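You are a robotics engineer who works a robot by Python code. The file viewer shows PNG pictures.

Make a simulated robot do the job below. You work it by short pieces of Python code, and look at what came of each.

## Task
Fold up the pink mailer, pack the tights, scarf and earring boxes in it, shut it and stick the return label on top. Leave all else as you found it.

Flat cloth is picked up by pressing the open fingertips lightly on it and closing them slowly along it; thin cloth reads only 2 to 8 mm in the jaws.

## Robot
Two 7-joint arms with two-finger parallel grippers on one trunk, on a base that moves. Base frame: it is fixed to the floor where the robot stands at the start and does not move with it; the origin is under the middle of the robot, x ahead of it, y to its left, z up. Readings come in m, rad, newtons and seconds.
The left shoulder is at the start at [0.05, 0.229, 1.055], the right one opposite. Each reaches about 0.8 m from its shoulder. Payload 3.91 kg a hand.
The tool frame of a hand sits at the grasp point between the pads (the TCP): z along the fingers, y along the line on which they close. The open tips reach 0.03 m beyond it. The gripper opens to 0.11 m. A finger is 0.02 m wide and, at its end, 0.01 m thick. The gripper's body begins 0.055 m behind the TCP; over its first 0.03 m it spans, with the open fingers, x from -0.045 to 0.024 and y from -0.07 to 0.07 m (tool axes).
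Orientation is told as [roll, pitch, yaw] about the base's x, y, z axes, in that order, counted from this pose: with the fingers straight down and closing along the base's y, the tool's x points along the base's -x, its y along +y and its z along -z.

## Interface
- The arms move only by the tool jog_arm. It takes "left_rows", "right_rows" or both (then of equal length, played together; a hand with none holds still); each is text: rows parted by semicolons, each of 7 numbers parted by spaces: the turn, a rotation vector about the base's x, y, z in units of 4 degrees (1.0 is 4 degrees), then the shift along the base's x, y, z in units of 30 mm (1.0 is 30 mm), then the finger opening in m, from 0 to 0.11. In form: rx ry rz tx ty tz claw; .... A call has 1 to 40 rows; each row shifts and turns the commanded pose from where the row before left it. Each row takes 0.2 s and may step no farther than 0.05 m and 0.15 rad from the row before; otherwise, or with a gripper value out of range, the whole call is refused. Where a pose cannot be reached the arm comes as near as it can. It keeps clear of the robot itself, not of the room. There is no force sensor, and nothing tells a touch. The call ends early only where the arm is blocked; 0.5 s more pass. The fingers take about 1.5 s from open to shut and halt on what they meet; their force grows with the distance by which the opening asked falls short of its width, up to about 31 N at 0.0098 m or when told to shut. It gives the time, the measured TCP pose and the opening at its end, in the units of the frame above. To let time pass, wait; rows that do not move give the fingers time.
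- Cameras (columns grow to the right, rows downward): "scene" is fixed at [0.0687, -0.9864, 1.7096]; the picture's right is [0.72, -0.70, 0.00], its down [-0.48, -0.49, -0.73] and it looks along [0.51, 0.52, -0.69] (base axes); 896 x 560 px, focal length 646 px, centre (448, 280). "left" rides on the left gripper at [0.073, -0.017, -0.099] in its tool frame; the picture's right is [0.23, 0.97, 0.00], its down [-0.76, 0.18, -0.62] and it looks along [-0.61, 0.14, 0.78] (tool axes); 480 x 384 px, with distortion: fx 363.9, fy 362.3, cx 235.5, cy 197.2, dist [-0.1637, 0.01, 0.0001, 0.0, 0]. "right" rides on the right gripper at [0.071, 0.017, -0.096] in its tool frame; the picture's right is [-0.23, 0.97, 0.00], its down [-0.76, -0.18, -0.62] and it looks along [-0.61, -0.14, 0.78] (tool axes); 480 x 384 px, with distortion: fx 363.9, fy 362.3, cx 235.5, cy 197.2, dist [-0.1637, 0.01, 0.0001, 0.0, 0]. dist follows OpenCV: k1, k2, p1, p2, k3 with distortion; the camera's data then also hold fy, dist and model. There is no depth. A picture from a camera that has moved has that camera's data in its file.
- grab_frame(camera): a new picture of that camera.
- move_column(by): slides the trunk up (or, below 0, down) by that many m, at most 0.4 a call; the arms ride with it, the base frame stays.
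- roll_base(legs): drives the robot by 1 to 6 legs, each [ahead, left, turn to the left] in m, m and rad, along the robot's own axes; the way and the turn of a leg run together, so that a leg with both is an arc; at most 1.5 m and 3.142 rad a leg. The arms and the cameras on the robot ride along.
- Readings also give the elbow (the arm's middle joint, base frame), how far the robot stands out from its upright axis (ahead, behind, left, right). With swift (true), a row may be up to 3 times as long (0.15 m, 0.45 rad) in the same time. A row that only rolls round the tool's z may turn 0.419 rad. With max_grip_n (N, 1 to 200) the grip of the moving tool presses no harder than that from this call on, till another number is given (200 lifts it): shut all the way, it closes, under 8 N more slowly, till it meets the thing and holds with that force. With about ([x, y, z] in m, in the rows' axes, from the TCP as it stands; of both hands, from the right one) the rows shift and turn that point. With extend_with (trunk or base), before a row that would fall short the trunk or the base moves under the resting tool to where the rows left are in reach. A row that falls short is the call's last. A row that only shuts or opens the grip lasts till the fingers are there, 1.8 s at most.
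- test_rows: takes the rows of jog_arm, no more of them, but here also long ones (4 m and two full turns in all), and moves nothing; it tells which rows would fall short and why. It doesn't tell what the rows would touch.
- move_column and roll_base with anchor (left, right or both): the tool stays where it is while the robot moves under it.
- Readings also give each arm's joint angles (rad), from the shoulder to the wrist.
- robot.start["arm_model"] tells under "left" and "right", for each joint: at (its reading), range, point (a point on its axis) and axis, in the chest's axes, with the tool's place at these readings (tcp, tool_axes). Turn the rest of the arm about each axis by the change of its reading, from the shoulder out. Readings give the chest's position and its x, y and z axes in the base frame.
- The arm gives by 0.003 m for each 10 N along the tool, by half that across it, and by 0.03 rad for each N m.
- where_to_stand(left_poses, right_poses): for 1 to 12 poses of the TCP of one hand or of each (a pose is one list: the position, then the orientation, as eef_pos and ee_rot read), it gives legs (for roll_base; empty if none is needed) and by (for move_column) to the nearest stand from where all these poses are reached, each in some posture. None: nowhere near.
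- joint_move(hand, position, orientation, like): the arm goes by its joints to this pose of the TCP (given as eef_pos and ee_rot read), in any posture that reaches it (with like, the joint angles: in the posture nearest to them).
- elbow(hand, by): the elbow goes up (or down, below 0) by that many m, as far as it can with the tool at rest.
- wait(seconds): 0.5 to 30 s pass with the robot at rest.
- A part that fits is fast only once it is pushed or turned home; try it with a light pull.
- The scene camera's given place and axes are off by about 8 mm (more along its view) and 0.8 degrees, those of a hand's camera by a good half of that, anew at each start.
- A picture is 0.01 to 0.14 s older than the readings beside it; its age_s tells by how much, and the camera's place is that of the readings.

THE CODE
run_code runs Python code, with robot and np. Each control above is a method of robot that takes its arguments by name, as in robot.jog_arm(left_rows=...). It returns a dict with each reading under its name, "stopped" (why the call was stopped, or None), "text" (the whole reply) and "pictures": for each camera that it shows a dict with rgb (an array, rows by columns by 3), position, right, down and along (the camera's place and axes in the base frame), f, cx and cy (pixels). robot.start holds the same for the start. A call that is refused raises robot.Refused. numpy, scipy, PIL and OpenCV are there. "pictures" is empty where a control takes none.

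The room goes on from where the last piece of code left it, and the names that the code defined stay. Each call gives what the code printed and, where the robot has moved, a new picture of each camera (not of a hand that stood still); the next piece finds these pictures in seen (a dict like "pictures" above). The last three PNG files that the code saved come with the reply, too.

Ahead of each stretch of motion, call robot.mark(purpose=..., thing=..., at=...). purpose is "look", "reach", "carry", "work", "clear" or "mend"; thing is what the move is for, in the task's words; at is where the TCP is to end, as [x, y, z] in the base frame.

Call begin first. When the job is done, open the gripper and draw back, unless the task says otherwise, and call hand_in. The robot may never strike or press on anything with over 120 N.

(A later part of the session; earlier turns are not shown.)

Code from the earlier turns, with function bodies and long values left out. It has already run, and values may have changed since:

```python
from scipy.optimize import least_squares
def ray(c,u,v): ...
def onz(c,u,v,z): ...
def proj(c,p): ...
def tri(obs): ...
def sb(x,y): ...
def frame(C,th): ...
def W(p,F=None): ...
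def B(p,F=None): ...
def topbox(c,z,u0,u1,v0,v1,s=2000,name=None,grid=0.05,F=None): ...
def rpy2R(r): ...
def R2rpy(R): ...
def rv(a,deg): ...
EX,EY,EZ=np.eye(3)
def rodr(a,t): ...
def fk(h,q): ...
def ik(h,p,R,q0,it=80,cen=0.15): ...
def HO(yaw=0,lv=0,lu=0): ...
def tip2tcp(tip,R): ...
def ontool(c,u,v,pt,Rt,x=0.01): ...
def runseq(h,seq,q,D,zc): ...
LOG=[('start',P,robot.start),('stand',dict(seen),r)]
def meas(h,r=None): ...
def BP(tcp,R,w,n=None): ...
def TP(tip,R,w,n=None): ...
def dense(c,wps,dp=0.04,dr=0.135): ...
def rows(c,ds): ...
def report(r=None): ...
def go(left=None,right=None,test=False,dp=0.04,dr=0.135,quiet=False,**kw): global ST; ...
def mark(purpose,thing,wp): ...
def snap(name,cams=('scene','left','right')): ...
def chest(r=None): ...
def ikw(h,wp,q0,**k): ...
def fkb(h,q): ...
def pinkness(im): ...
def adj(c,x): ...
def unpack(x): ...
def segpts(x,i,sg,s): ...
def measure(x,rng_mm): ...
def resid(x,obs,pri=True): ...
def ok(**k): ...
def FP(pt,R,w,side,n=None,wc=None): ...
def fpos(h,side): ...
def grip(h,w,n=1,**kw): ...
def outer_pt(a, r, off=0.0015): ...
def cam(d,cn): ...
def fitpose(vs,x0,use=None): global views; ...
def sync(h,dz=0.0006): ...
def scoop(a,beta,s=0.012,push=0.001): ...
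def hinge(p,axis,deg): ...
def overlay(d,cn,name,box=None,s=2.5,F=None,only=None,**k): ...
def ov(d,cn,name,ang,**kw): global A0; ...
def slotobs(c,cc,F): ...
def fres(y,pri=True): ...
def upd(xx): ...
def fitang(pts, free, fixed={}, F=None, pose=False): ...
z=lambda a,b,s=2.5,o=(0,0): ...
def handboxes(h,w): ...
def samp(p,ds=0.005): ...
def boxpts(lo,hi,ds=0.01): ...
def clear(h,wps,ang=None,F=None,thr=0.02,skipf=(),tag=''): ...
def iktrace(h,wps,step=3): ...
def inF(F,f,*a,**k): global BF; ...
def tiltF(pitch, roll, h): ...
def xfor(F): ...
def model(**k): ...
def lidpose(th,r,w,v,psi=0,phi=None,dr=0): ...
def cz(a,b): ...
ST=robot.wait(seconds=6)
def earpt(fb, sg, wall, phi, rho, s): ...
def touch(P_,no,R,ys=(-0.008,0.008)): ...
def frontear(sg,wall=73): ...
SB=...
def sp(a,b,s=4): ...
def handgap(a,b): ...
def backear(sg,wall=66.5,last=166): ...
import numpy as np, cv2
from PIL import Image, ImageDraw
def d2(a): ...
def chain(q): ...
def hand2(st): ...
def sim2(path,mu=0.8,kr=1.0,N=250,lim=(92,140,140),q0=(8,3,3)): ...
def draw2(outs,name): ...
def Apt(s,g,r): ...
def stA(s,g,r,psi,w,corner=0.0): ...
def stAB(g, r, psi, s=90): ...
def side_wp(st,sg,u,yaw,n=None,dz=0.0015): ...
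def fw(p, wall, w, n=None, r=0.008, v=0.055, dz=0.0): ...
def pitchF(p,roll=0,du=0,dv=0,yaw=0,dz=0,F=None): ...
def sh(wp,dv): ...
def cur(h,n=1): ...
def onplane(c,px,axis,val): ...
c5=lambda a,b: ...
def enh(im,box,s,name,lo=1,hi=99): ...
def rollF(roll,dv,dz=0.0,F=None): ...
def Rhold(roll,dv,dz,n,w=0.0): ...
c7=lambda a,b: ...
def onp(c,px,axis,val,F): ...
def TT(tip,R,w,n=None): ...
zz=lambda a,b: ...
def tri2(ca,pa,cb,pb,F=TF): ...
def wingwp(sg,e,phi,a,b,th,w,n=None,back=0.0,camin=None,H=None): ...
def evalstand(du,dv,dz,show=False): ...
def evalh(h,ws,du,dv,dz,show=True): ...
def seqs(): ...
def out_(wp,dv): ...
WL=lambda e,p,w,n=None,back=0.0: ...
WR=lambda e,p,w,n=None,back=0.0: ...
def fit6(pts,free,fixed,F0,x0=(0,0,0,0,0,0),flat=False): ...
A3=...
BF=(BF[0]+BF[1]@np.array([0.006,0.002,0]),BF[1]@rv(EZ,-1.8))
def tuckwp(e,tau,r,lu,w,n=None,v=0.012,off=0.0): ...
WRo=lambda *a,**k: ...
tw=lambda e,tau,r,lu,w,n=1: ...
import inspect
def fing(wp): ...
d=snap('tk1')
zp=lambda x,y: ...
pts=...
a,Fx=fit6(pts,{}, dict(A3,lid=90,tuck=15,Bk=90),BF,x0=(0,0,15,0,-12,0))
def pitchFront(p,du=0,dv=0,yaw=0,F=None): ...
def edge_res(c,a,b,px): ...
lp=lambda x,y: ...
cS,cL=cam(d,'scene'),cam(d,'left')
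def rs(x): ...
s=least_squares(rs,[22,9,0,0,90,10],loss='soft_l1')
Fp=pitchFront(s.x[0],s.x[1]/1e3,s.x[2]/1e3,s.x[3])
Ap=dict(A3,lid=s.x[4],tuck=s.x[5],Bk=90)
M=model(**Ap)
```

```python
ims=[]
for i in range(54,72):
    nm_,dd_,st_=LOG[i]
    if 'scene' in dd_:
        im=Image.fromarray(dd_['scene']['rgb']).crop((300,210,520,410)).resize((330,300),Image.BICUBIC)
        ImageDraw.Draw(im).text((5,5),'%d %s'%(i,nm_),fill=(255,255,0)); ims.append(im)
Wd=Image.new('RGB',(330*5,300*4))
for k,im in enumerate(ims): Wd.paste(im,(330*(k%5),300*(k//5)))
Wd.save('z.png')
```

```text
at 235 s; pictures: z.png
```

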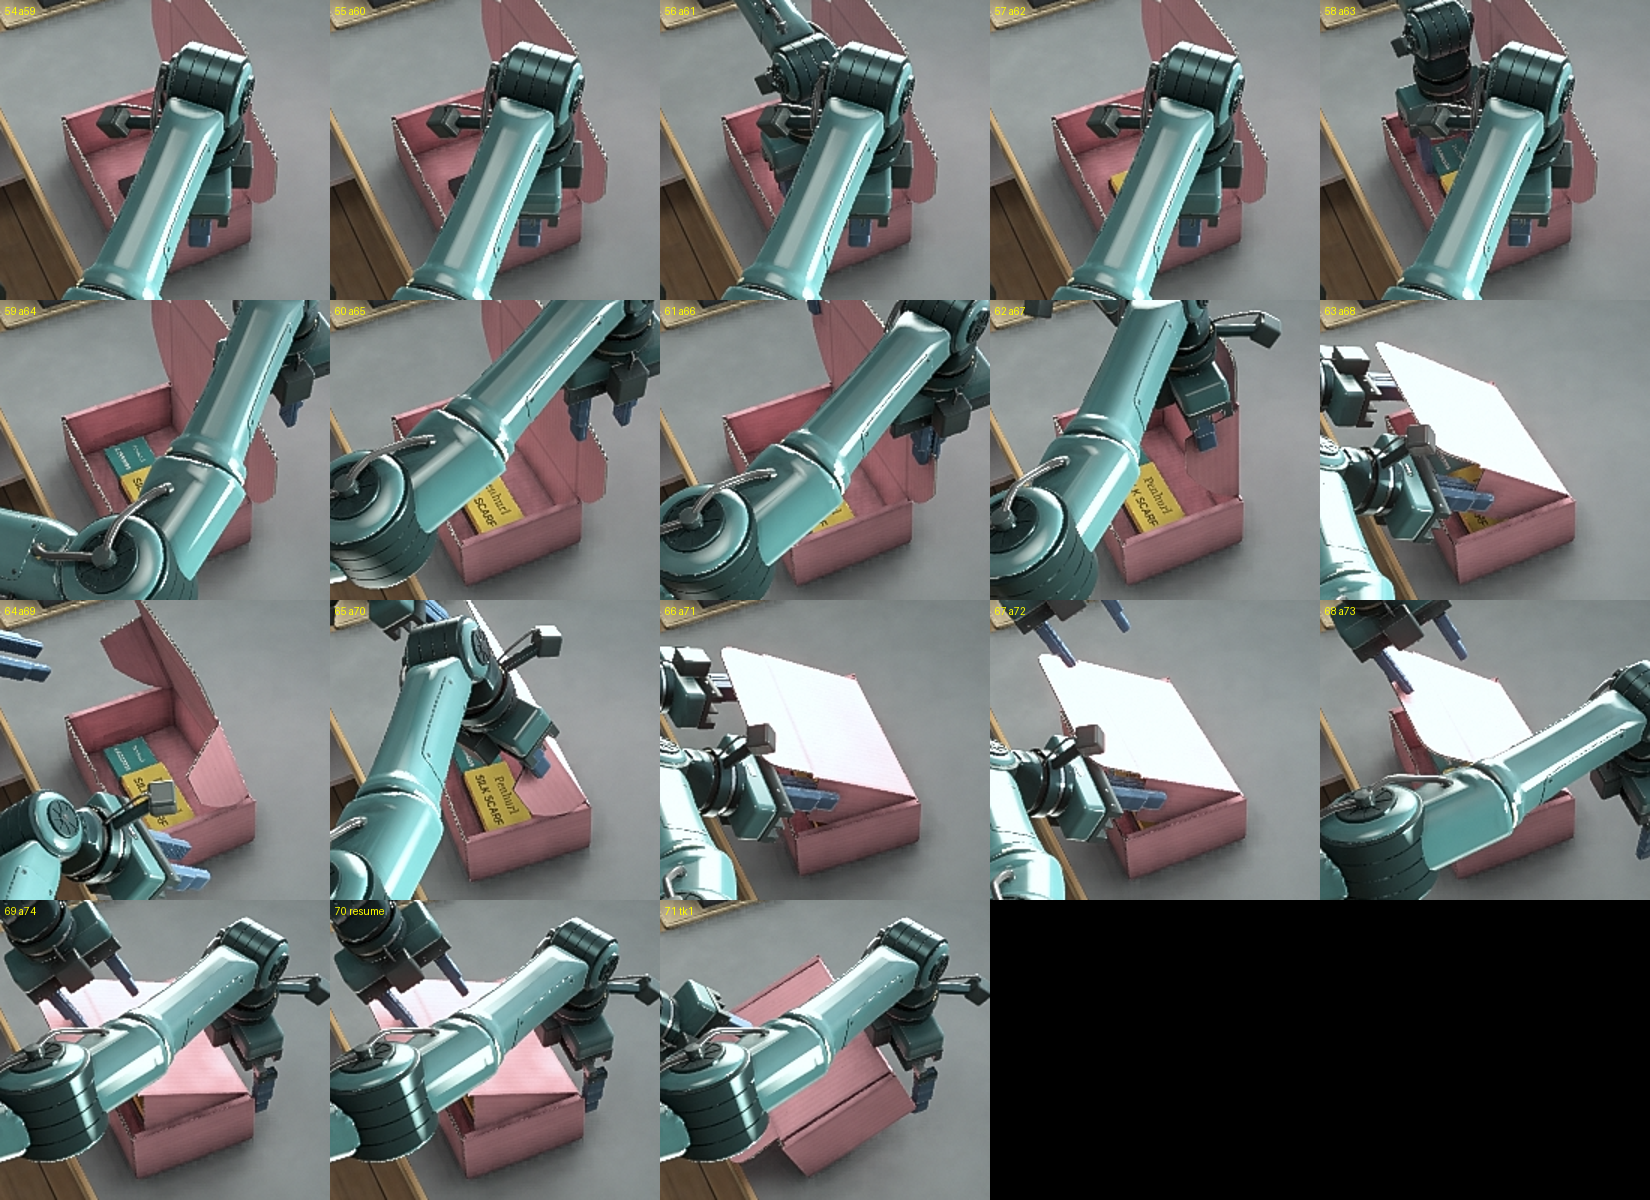

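```python
BF_prev=BF
BFn=pitchFront(0,s.x[1]/1e3,0.0,0.0)
devL=np.array([0.0012,0.001,-0.0005])
def cw(P,lu,w,n=1,corner='Aout',v=0.013):
    R=HO(-90,0,lu); y=R[:,1]; P=np.array([P[0],v,P[1]])
    k={'Aout':w/2+0.008,'Apad':w/2,'Amid':w/2+0.004,'Bpad':-w/2,'Bmid':-w/2-0.004,'Bout':-w/2-0.008}[corner]
    return sh(TP(P+k*y,R,w,n),devL)
p_,R_,w_=meas('left'); Aout=B(p_+0.03*R_[:,2]-(w_/2+0.008)*R_[:,1],Fp); print('Aout in box',Aout)
piv=np.array([-0.075+s.x[1]/1e3,0]); rel=Aout[[0,2]]-[-0.075,0]
Lw=[];Rw=[]
for pch,lu,lift in ((18,34,0),(13.5,25.5,0.0003),(9,17,0.0006),(4.5,8.5,0.001),(1,2,0.0015)):
    c_,s__=np.cos(np.radians(pch)),np.sin(np.radians(pch)); r2=rel+[0,lift]
    P=piv+[c_*r2[0]-s__*r2[1],s__*r2[0]+c_*r2[1]]
    Lw.append(cw(P,lu,0.06)); du=piv[0]+0.15*c_+0.00125+0.001-0.0746
    Rw.append(sh(cur('right',1),(du,0,0))); print(pch,np.round(P,4),np.round(fing(Lw[-1])[2],4),round(du,4))
uB=piv[0]+rel[0]+0.068+0.001
Lw.append(cw((uB,0.0735),-3.5,0.06,1,'Bpad'))
ws=[0.06,0.0687,0.0773,0.086]
for i in range(1,5):
    wp=cw((uB,0.0735),-3.5,ws[min(i,3)],1,'Bpad'); Lw.append((wp[0],wp[1],ws[i-1],1))
print([np.round(fing(w),4).tolist() for w in Lw[-5:]])
print(ok(left=Lw,right=Rw,dr=0.1495),[handgap(w,Rw[-1]) for w in Lw[::2]])
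```

```text
Aout in box [-0.1     0.0141  0.0712]
18 [-0.1114  0.06  ] [-0.0539  0.0975] 0.0046
13.5 [-0.1067  0.0637] [-0.0441  0.0925] 0.0078
9 [-0.1016  0.067 ] [-0.0353  0.0864] 0.0101
4.5 [-0.0962  0.07  ] [-0.0278  0.0796] 0.0115
1 [-0.0919  0.0723] [-0.0228  0.0741] 0.012
[[[-0.0883, 0.0772], [-0.0803, 0.0767], [-0.0205, 0.073]], [[-0.0927, 0.0774], [-0.0847, 0.0769], [-0.0248, 0.0733]], [[-0.1013, 0.0779], [-0.0933, 0.0775], [-0.0247, 0.0733]], [[-0.1099, 0.0785], [-0.102, 0.078], [-0.0248, 0.0733]], [[-0.1143, 0.0787], [-0.1063, 0.0783], [-0.0205, 0.073]]]
10 rows: every row is in reach
True [(np.float64(0.107), 'tip+1', 'body'), (np.float64(0.076), 'body', 'body'), (np.float64(0.04), 'body', 'body'), (np.float64(0.03), 'body', 'wrist'), (np.float64(0.038), 'body', 'wrist')]
at 235 s; pictures: scene
```

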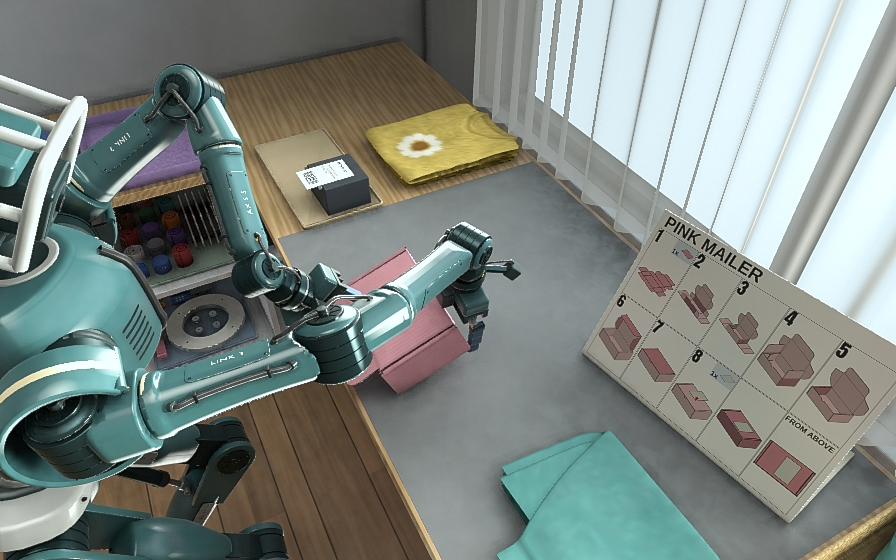

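```python
pr,Rr,_=Rw[-1][:3]; wr=pr-0.26*Rr[:,2]; el=np.array(ST['right_elbow']) if 'right_elbow' in ST else None
print([k for k in ST if 'elb' in k])
gap=9
if el is not None:
    seg=el+np.linspace(0,1,30)[:,None]*(wr-el)
    for w in Lw:
        ax=w[0]-np.linspace(0.05,0.28,12)[:,None]*w[1][:,2]
        gap=min(gap,np.linalg.norm(seg[:,None]-ax[None],axis=2).min())
print('axis gap',gap)
if el is not None and gap>0.12:
    mark('mend','pink mailer, tilted on its front edge',Lw[-1])
    go(left=Lw,right=Rw,dr=0.1495)
    d=snap('tk2')
    enh(d['scene']['rgb'],SB,4,'z.png')
    Image.fromarray(d['left']['rgb']).resize((960,768),Image.BICUBIC).save('l.png')
```

```text
['left_elbow', 'right_elbow']
axis gap 0.15238448536570467
left  tcp [-0.0614  0.0132  0.107 ] tip [-0.0632  0.0131  0.0771] w 0.0851 dev mm [ 0.1 -0.8  1.5] deg [-0.3 -0.2 -0.1] q [ 1.88  0.02 -1.96  1.24  2.06 -1.35 -0.54]
right tcp [ 0.0989 -0.0465  0.0727] tip [ 0.0991 -0.0414  0.0432] w 0.1099 dev mm [-0.6 -1.3  0.2] deg [-0.1 -0.4 -0. ] q [ 1.65  0.11 -1.93  0.57 -1.07  1.37  0.45]
t 237.3 chest z 1.0535 stopped None
at 237 s; pictures: scene, right, left, z.png, l.png
```

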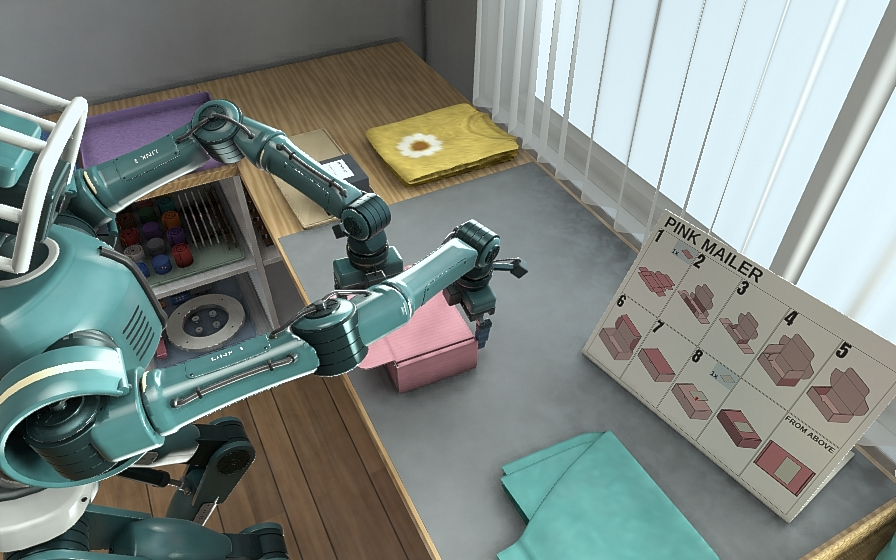

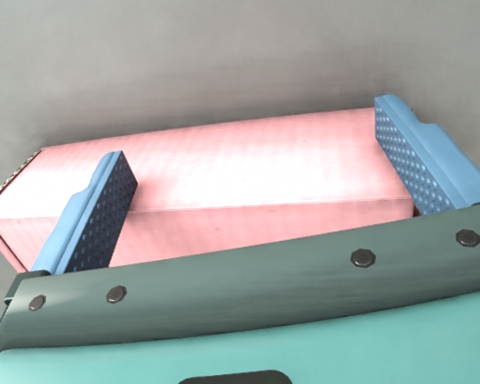

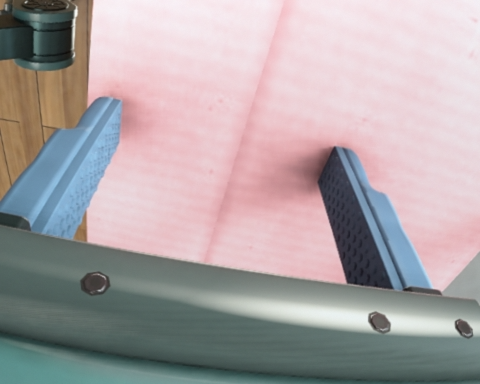

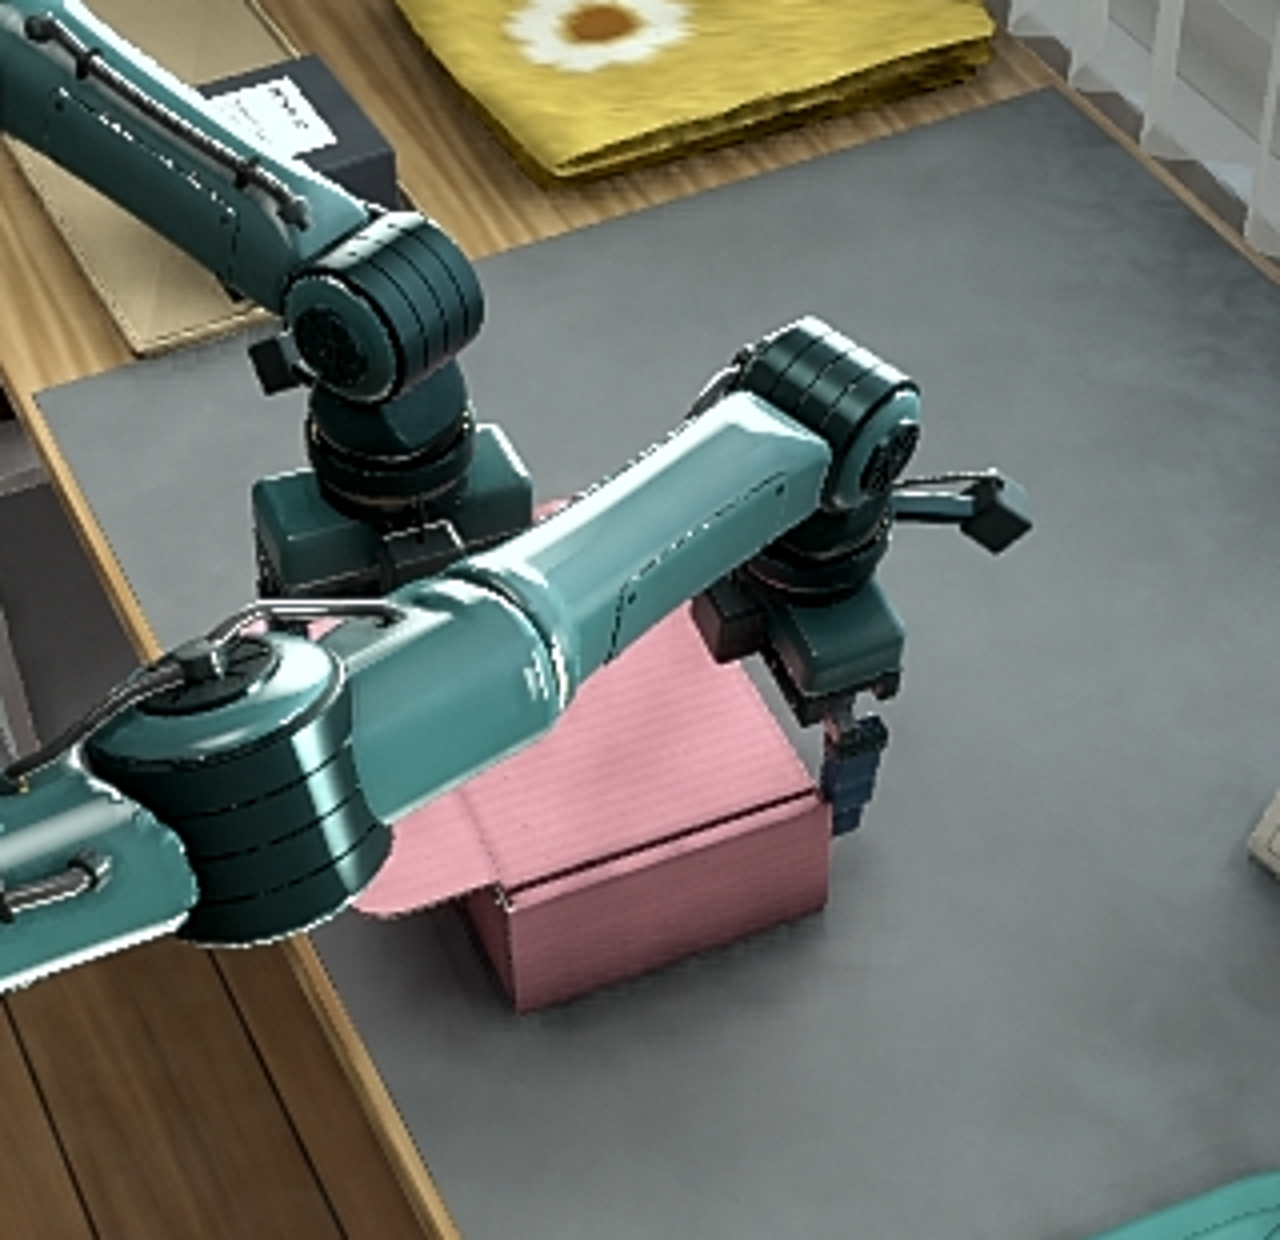

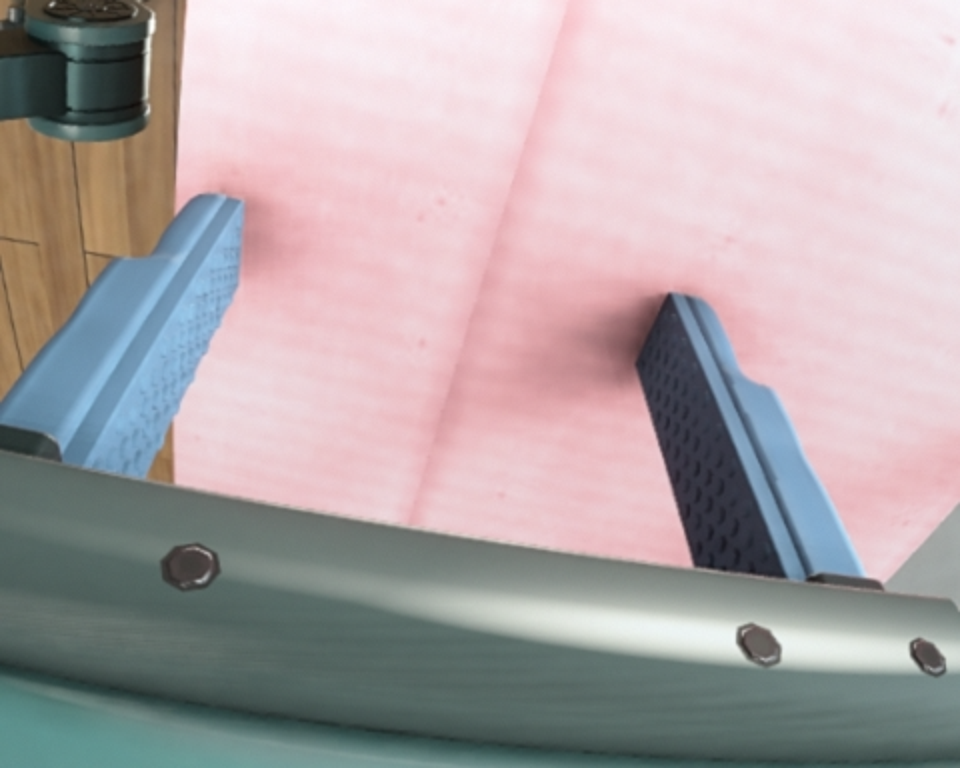

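```python
cS,cL,cR=cam(d,'scene'),cam(d,'left'),cam(d,'right')
pts=[(d,'scene','sR',0,zp(519,1012)),(d,'scene','sR',1,zp(510,908)),(d,'scene','sR',2,zp(829,803)),(d,'scene','sR',3,zp(826,906))]
a,Fx=fit6(pts,{}, dict(A3,lid=90,tuck=0,Bk=90),BF,x0=(9,0,0,0,0,0),flat=True)
for nm,pxs in (('crease',((568,5),(490,250),(413,520))),('edge',((185,20),(177,180),(175,470)))):
    print(nm,[np.round(onp(cL,lp(*p),2,zz_,BF),4).tolist() for p in pxs for zz_ in (0.0735,)])
print('hinge R cam',[np.round(onp(cR,np.array(p),2,0.072,BF),4).tolist() for p in ((10,218),(200,209),(410,199))])
print('bottom R cam',[np.round(onp(cR,np.array(p),2,-0.001,BF),4).tolist() for p in ((43,148),(200,126),(370,108))])
print('A',fpos('left',-1),'B',fpos('left',1),'backstop',fpos('right',-1),fpos('right',1))
ov(d,'scene','z.png',dict(A3,lid=89.5,tuck=-3,Bk=90),box=SB,s=4,F=Fx); ov(d,'left','l.png',dict(A3,lid=89.5,tuck=-3,Bk=90),box=(0,0,480,384),s=2,F=Fx); ov(d,'right','r.png',dict(A3,lid=89.5,tuck=-3,Bk=90),box=(0,0,480,384),s=2,F=Fx)
```

```text
[15.9 -0.3  0.   0.   0.  -1.4] {} res [-0.4  0.3 -0.6  0.2  0.7 -0.6  0.4 -0.1]
crease [[-0.056, 0.0715, 0.0735], [-0.0573, 0.0224, 0.0735], [-0.0576, -0.0621, 0.0735]]
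edge [[-0.1217, 0.0545, 0.0735], [-0.1221, 0.0224, 0.0735], [-0.1239, -0.0625, 0.0735]]
hinge R cam [[0.0884, 0.0881, 0.072], [0.0868, -0.0201, 0.072], [0.085, -0.1014, 0.072]]
bottom R cam [[0.0897, 0.1169, -0.001], [0.0881, -0.0012, -0.001], [0.0868, -0.0954, -0.001]]
A [-0.1057  0.0132  0.0796] B [-0.0207  0.013   0.0746] backstop [0.099  0.0128 0.0526] [ 0.0991 -0.0955  0.0337]
at 237 s; pictures: z.png, l.png, r.png
```

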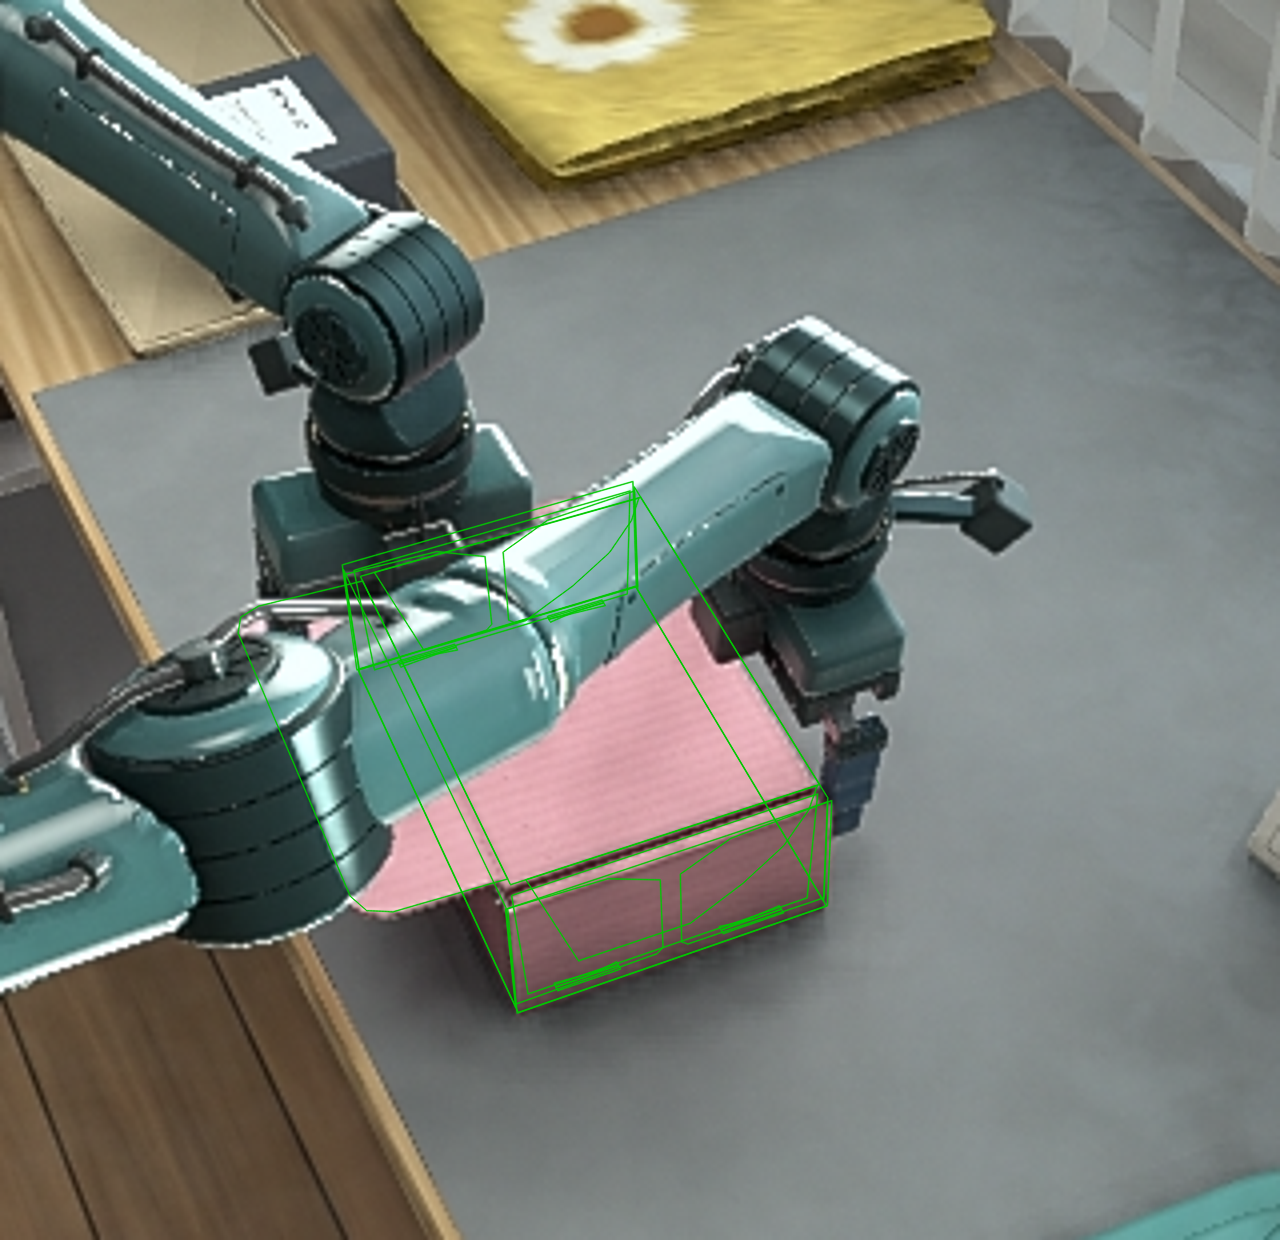

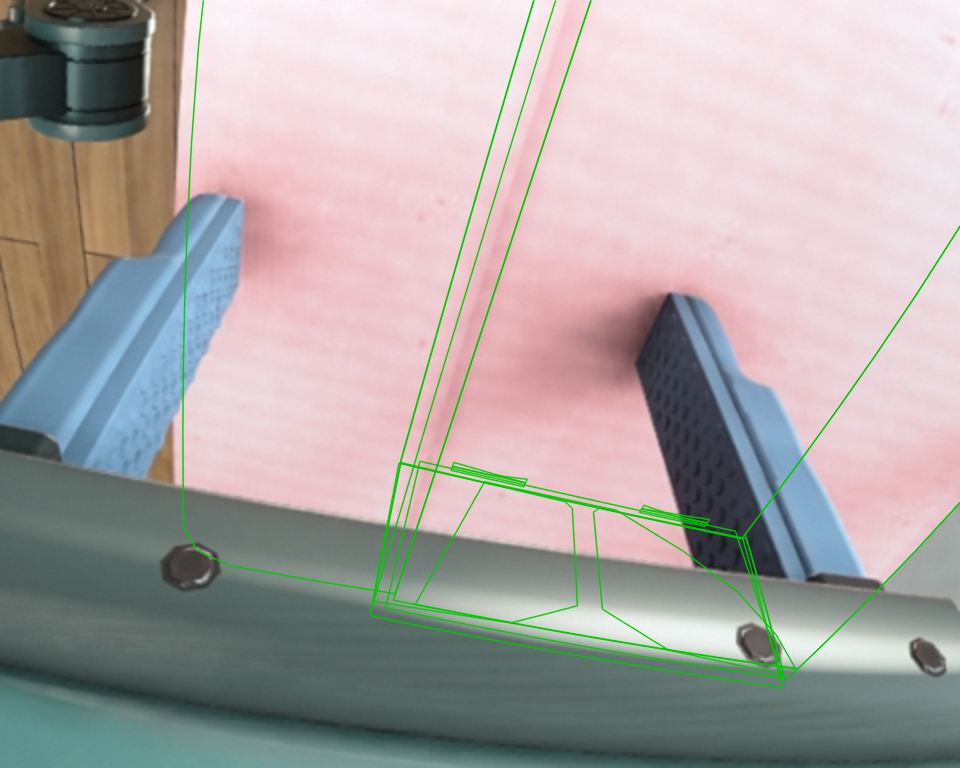

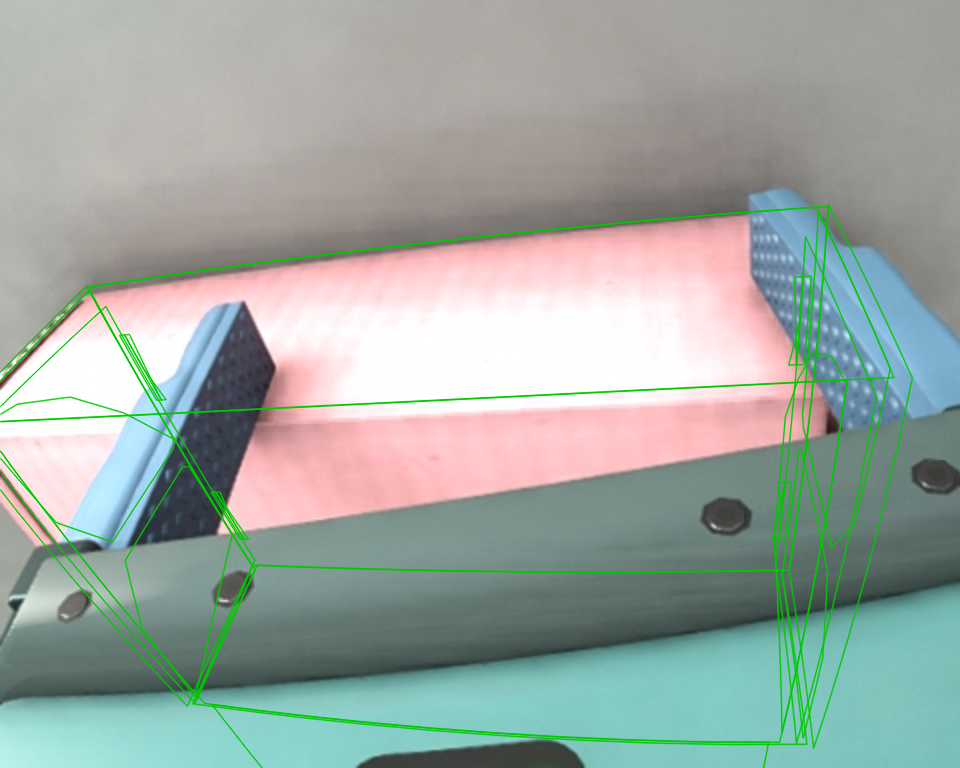

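```python
BF=pitchFront(0,0.013,-0.0003,-0.8,F=BF_prev)
report()
tw=lambda e,tau,r,lu,w,n=1: sh(tuckwp(e,tau,r,lu,w,n,v=0.013),(0.0015,0.001,-0.0005))
seq=[(0.7,6,0.0525,3.5),(1.2,17,0.052,11),(2.5,32,0.051,19),(5,50,0.050,27),(9,67,0.0495,32),(12,75,0.049,33)]
for e,tau,r,lu in seq:
    f=fing(tw(e,tau,r,lu,0.086)); print((e,tau),np.round(f,4).tolist(),'B over lid %.4f'%(f[2][1]-(0.0722+(0.075-f[2][0])*np.tan(np.radians(e)))))
wps=[tw(*q,0.086,n) for q,n in zip(seq,(1,1,2,2,2,1))]
if ok(left=wps):
    mark('work','tuck flap of the pink mailer',wps[-1])
    go(left=wps)
    d=snap('tk3')
    enh(d['scene']['rgb'],SB,4,'z.png')
    Image.fromarray(d['left']['rgb']).resize((960,768),Image.BICUBIC).save('l.png')
```

```text
left  tcp [-0.0746  0.0135  0.107 ] tip [-0.0764  0.0133  0.0771] w 0.0851 dev mm [ 0.1 -0.8  1.5] deg [-0.3 -0.2 -0.1] q [ 1.88  0.02 -1.96  1.24  2.06 -1.35 -0.54]
right tcp [ 0.0865 -0.044   0.0727] tip [ 0.0866 -0.0388  0.0432] w 0.1099 dev mm [-0.6 -1.3  0.2] deg [-0.1 -0.4 -0. ] q [ 1.65  0.11 -1.93  0.57 -1.07  1.37  0.45]
t 237.3 chest z 1.0535 stopped None
(0.7, 6) [[-0.1249, 0.0685], [-0.1169, 0.069], [-0.0311, 0.0743]] B over lid 0.0008
(1.2, 17) [[-0.1229, 0.0601], [-0.115, 0.0616], [-0.0306, 0.078]] B over lid 0.0036
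(2.5, 32) [[-0.1175, 0.0521], [-0.1099, 0.0547], [-0.0286, 0.0827]] B over lid 0.0059
(5, 50) [[-0.1085, 0.0476], [-0.1014, 0.0512], [-0.0248, 0.0903]] B over lid 0.0094
(9, 67) [[-0.0987, 0.0506], [-0.0919, 0.0548], [-0.019, 0.1004]] B over lid 0.0133
(12, 75) [[-0.0936, 0.0562], [-0.0869, 0.0605], [-0.0148, 0.1074]] B over lid 0.0161
9 rows: every row is in reach
left  tcp [-0.0708  0.0133  0.1085] tip [-0.0549  0.0133  0.0831] w 0.0861 dev mm [-3.7 -0.7 -0.6] deg [ 0.1  1.  -0.3] q [ 2.13  0.01 -2.18  1.72  1.46 -0.94  0.12]
right tcp [ 0.0889 -0.0446  0.074 ] tip [ 0.0892 -0.0394  0.0445] w 0.1099 dev mm [ 1.8 -1.9  1.5] deg [-0.1 -0.7 -0.6] q [ 1.65  0.11 -1.94  0.56 -1.08  1.36  0.46]
t 239.5 chest z 1.0543 stopped None
at 240 s; pictures: scene, left, z.png, l.png
```

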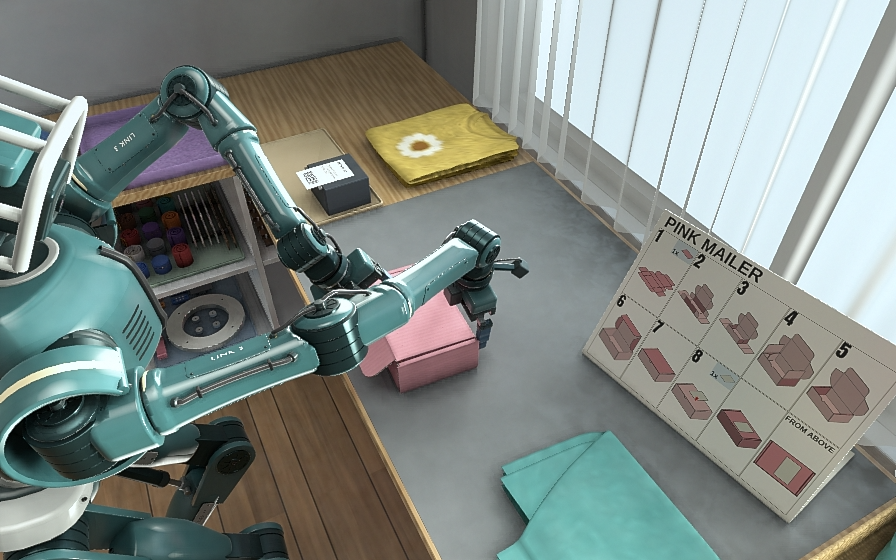

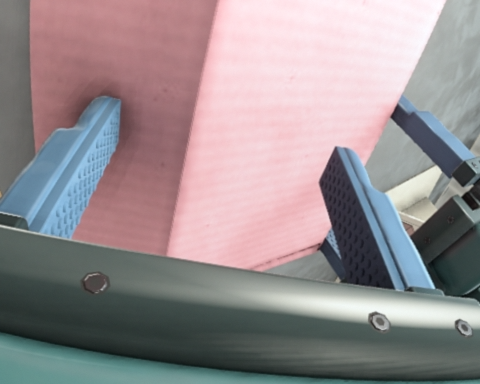

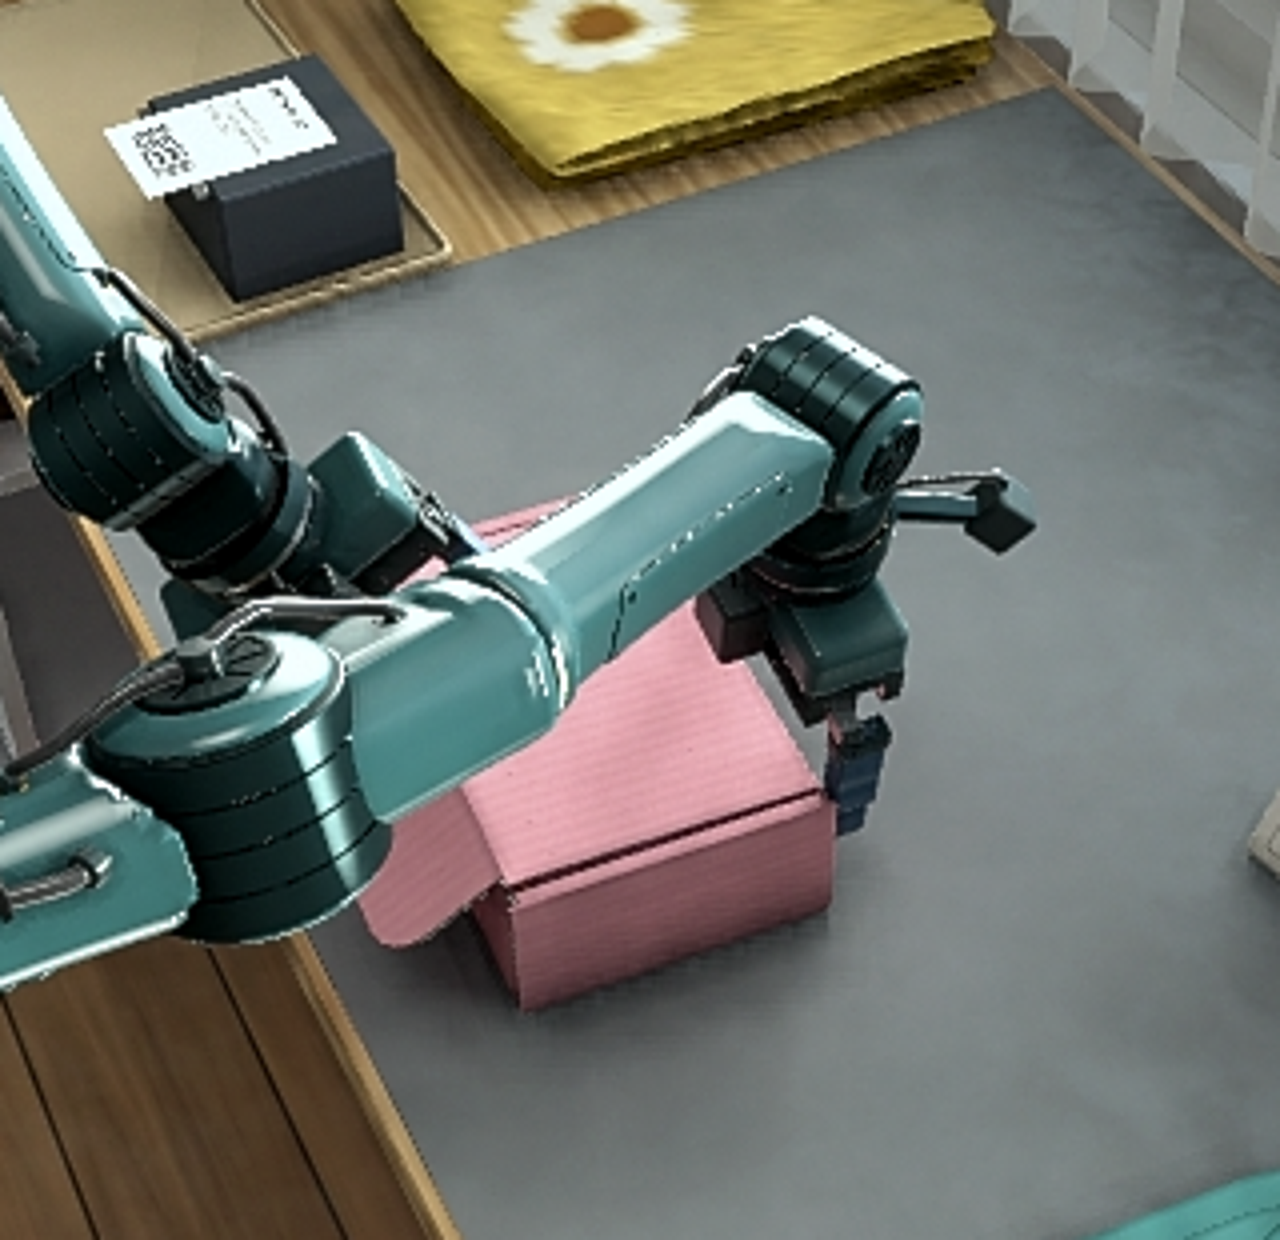

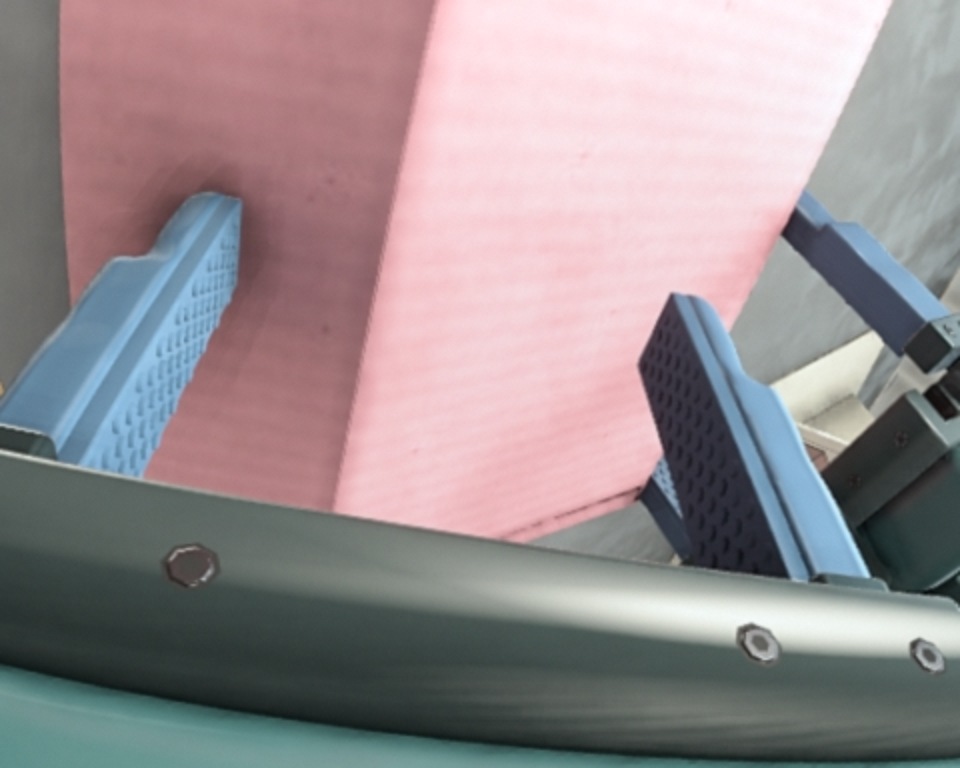

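```python
cS,cL,cR=cam(d,'scene'),cam(d,'left'),cam(d,'right')
pts=[(d,'scene','sR',0,zp(523,1011)),(d,'scene','sR',1,zp(514,906)),(d,'scene','sR',2,zp(833,802)),(d,'scene','sR',3,zp(830,905))]
a,Fx=fit6(pts,{}, dict(A3,lid=90,tuck=0,Bk=90),BF,x0=(3,0,0,0,0,0),flat=True)
def flapfit(d,crpx,edpx,x0,du0=0.002,extra=()):
    cL=cam(d,'left')
    def rs(x):
        F=pitchFront(0,x[2]/1e3,0,x[3]); M=model(**dict(A3,lid=90-x[0],tuck=x[1],Bk=90)); o=[]
        e_,ph=np.radians([x[0],x[1]-x[0]]); n1=np.array([np.sin(e_),0,np.cos(e_)]); n2=np.array([-np.sin(ph),0,np.cos(ph)])
        cr=W(M['tuck'][[0,1]]+0.00125*(n1+n2)/np.linalg.norm(n1+n2),F); ed=W(M['tuck'][[4,5]]+0.00125*n2,F)
        for px in crpx: o.append(edge_res(cL,cr[0],cr[1],lp(*px)))
        for px in edpx: o.append(edge_res(cL,ed[0],ed[1],lp(*px)))
        for cn,pn,vi,px in extra: o+=list(2*(proj(cam(d,cn),W(M[pn][vi],F))-px))
        return np.array(o+[(x[2]-du0*1e3)/1.0,x[3]/1.0])
    s=least_squares(rs,list(x0)+[du0*1e3,0],loss='soft_l1'); print('e,tau,du,yaw',np.round(s.x,1),'res',np.round(s.fun,1))
    F=pitchFront(0,s.x[2]/1e3,0,s.x[3]); A=B(W(fpos('left',-1)),F); e_,ph=np.radians([s.x[0],s.x[1]-s.x[0]])
    cr=np.array([0.075-0.145*np.cos(e_),0.071+0.145*np.sin(e_)]); q=A[[0,2]]-cr
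    print('A pad r %.4f off %.4f'%(q@[-np.cos(ph),-np.sin(ph)],q@[-np.sin(ph),np.cos(ph)]),'edge',np.round(cr+0.065*np.array([-np.cos(ph),-np.sin(ph)]),4))
    return s.x,F
xf,Ff=flapfit(d,((436,5),(385,250),(333,508)),((61,20),(63,170),(70,295)),(2,32))
ov(d,'scene','z.png',dict(A3,lid=90-xf[0],tuck=xf[1],Bk=90),box=SB,s=4,F=Ff)
```

```text
[ 4.9  1.   0.   0.   0.  -0.7] {} res [-0.5  0.1 -0.5  0.3  0.7 -0.6  0.4 -0.1]
e,tau,du,yaw [ 0.9 31.2  2.  -1.1] res [-0.2  0.6 -0.3 -0.2 -0.1  0.3 -0.  -1.1]
A pad r 0.0270 off 0.0008 edge [-0.1261  0.0404]
at 240 s; pictures: z.png
```

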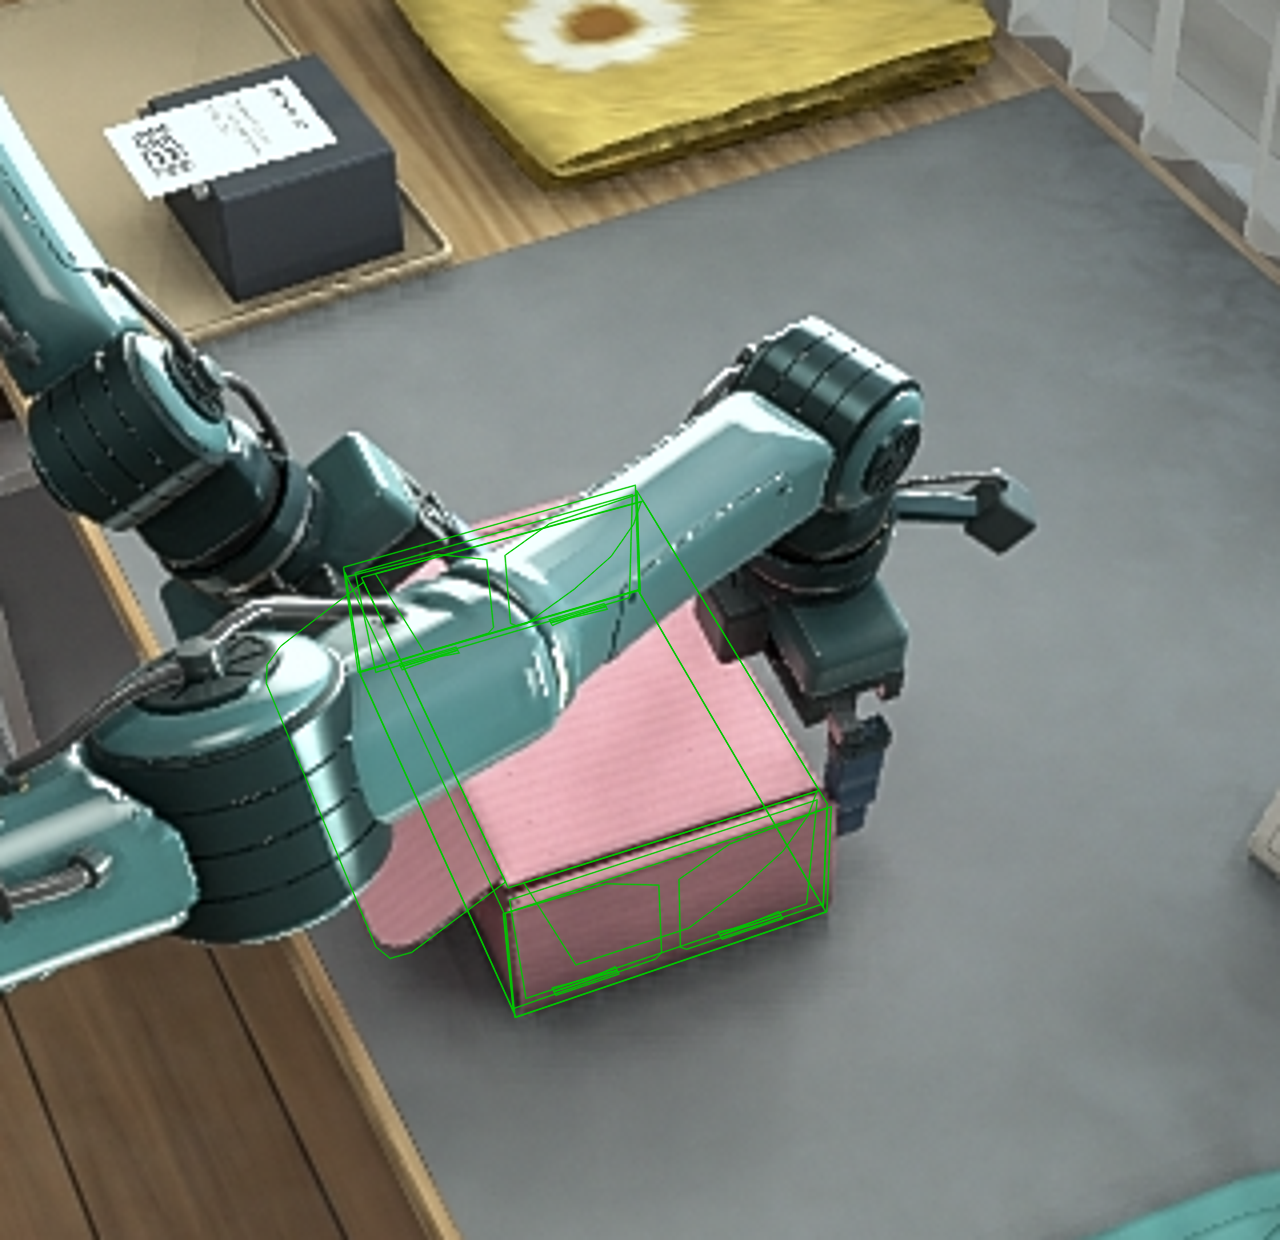

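```python
from math import sin,cos,radians,degrees,asin,tan
def efulc(phi): 
    f=radians(phi); return degrees(asin((0.0063*tan(f)+0.00125/cos(f)-0.0005)/0.145))
def padpt(e,tau,r):
    er,ph=radians(e),radians(tau-e); return np.array([0.075-0.145*cos(er)-r*cos(ph)-0.00125*sin(ph),0.071+0.145*sin(er)-r*sin(ph)+0.00125*cos(ph)])
def simtuck(path,mu=0.8,Mw=0.2,k=0.5,muc=0.2,tmax0=0,e0=0.5,Ml=0.42,cx=0.00042,cz=0.00022,N=2500,verbose=False):
    e=radians(e0); rest=radians(max(0,0.55*(tmax0-14.5))); ph=rest-e; tmax=radians(tmax0)
    px,pz=path[0]; rs_=None; rf_=None; ew=e; kn=2e4; out=[]; Fmax=0
    for j in range(1,len(path)):
        for i in range(N):
            s=min(1,(i+1)/(N*0.85)); ax,az=path[j-1]+(path[j]-path[j-1])*s
            ce,se,cp,sp_=cos(e),sin(e),cos(ph),sin(ph); cu,cz_=0.075-0.145*ce,0.071+0.145*se
            tx,tz,nx,nz=-cp,-sp_,-sp_,cp; Fx_=Fz_=Mph=0
            r=(px-cu)*tx+(pz-cz_)*tz; g=(px-cu)*nx+(pz-cz_)*nz-0.00125; fx=fz=0; Fn=0
            if g<0 and r<0.066:
                Fn=-kn*g
                if rs_ is None: rs_=r
                T=kn*(r-rs_)
                if abs(T)>mu*Fn: T=mu*Fn*(1 if T>0 else -1); rs_=r-T/kn
                fx,fz=-Fn*nx+T*tx,-Fn*nz+T*tz; Fx_+=fx;Fz_+=fz;Mph+=Fn*r
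            else: rs_=None
            rf=(-0.0763-cu)*tx+(0.0705-cz_)*tz; g=(-0.0763-cu)*nx+(0.0705-cz_)*nz+0.00125; R=0
            if 0<g<0.003 and rf<0.065:
                R=kn*g
                if rf_ is None: rf_=rf
                T=kn*(rf-rf_)
                if abs(T)>muc*R: T=muc*R*(1 if T>0 else -1); rf_=rf-T/kn
                Fx_+=R*nx+T*tx;Fz_+=R*nz+T*tz;Mph-=R*rf
            else: rf_=None
            ta=e+ph; tmax=max(tmax,ta); rest=max(0,0.55*(tmax-0.253)); Mt=k*(ta-rest)
            mw=100*(ew-e)
            if abs(mw)>Mw: mw=Mw*(1 if mw>0 else -1); ew=e+mw/100
            Qe=0.145*(Fx_*se+Fz_*ce)-Mt+(Ml-0.5*e)+mw
            e+=Qe/2500; ph+=(Mph-Mt)/250
            px+=((ax-px)/cx-fx)/6e4; pz+=((az-pz)/cz-fz)/6e4; Fmax=max(Fmax,np.hypot(fx,fz)) if i%50==0 else Fmax
        out.append((round(degrees(e),1),round(degrees(e+ph),1),round(r*1e3,1),round(fx,1),round(fz,1)))
    return out,round(Fmax,1)
old=[np.array(p) for p in ((-0.1187,0.0796),(-0.1169,0.069),(-0.115,0.0616),(-0.1099,0.0547),(-0.1014,0.0512),(-0.0919,0.0548),(-0.0869,0.0605))]
old=[p+[-0.0012,0.0005] for p in old]
for mu in (0.5,0.8,1.1):
    for Mw in (0.05,0.3):
        o,Fm=simtuck(old,mu=mu,Mw=Mw); print(mu,Mw,o[-3:],Fm)
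```

```text
0.5 0.05 [(2.2, 38.0, np.float64(42.6), np.float64(5.7), np.float64(-3.0)), (2.5, 42.2, np.float64(34.0), np.float64(8.3), np.float64(-3.6)), (2.2, 37.9, np.float64(26.1), np.float64(8.2), np.float64(-4.4))] 9.3
0.5 0.3 [(2.1, 37.3, np.float64(42.5), np.float64(6.1), np.float64(-3.3)), (2.3, 41.0, np.float64(33.9), np.float64(8.9), np.float64(-4.1)), (2.1, 37.3, np.float64(26.0), np.float64(8.5), np.float64(-4.6))] 10.0
0.8 0.05 [(2.2, 38.2, np.float64(43.1), np.float64(6.6), np.float64(-1.8)), (2.6, 43.1, np.float64(34.8), np.float64(9.0), np.float64(-1.7)), (2.3, 38.6, np.float64(26.8), np.float64(9.3), np.float64(-2.6))] 9.6
0.8 0.3 [(2.1, 37.5, np.float64(43.1), np.float64(7.2), np.float64(-2.0)), (2.4, 41.8, np.float64(34.7), np.float64(9.9), np.float64(-2.1)), (2.2, 38.2, np.float64(26.8), np.float64(9.5), np.float64(-2.7))] 10.4
1.1 0.05 [(3.1, 41.2, np.float64(44.8), np.float64(7.3), np.float64(-1.0)), (7.8, 60.7, np.float64(44.9), np.float64(7.9), np.float64(-1.0)), (11.1, 69.5, np.float64(44.9), np.float64(8.3), np.float64(-1.1))] 9.0
1.1 0.3 [(2.2, 37.7, np.float64(43.6), np.float64(8.0), np.float64(-0.9)), (2.5, 42.5, np.float64(35.4), np.float64(10.6), np.float64(-0.4)), (2.4, 39.1, np.float64(27.8), np.float64(10.9), np.float64(-1.2))] 11.0
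at 240 s; pictures: none, as the robot has not moved
```

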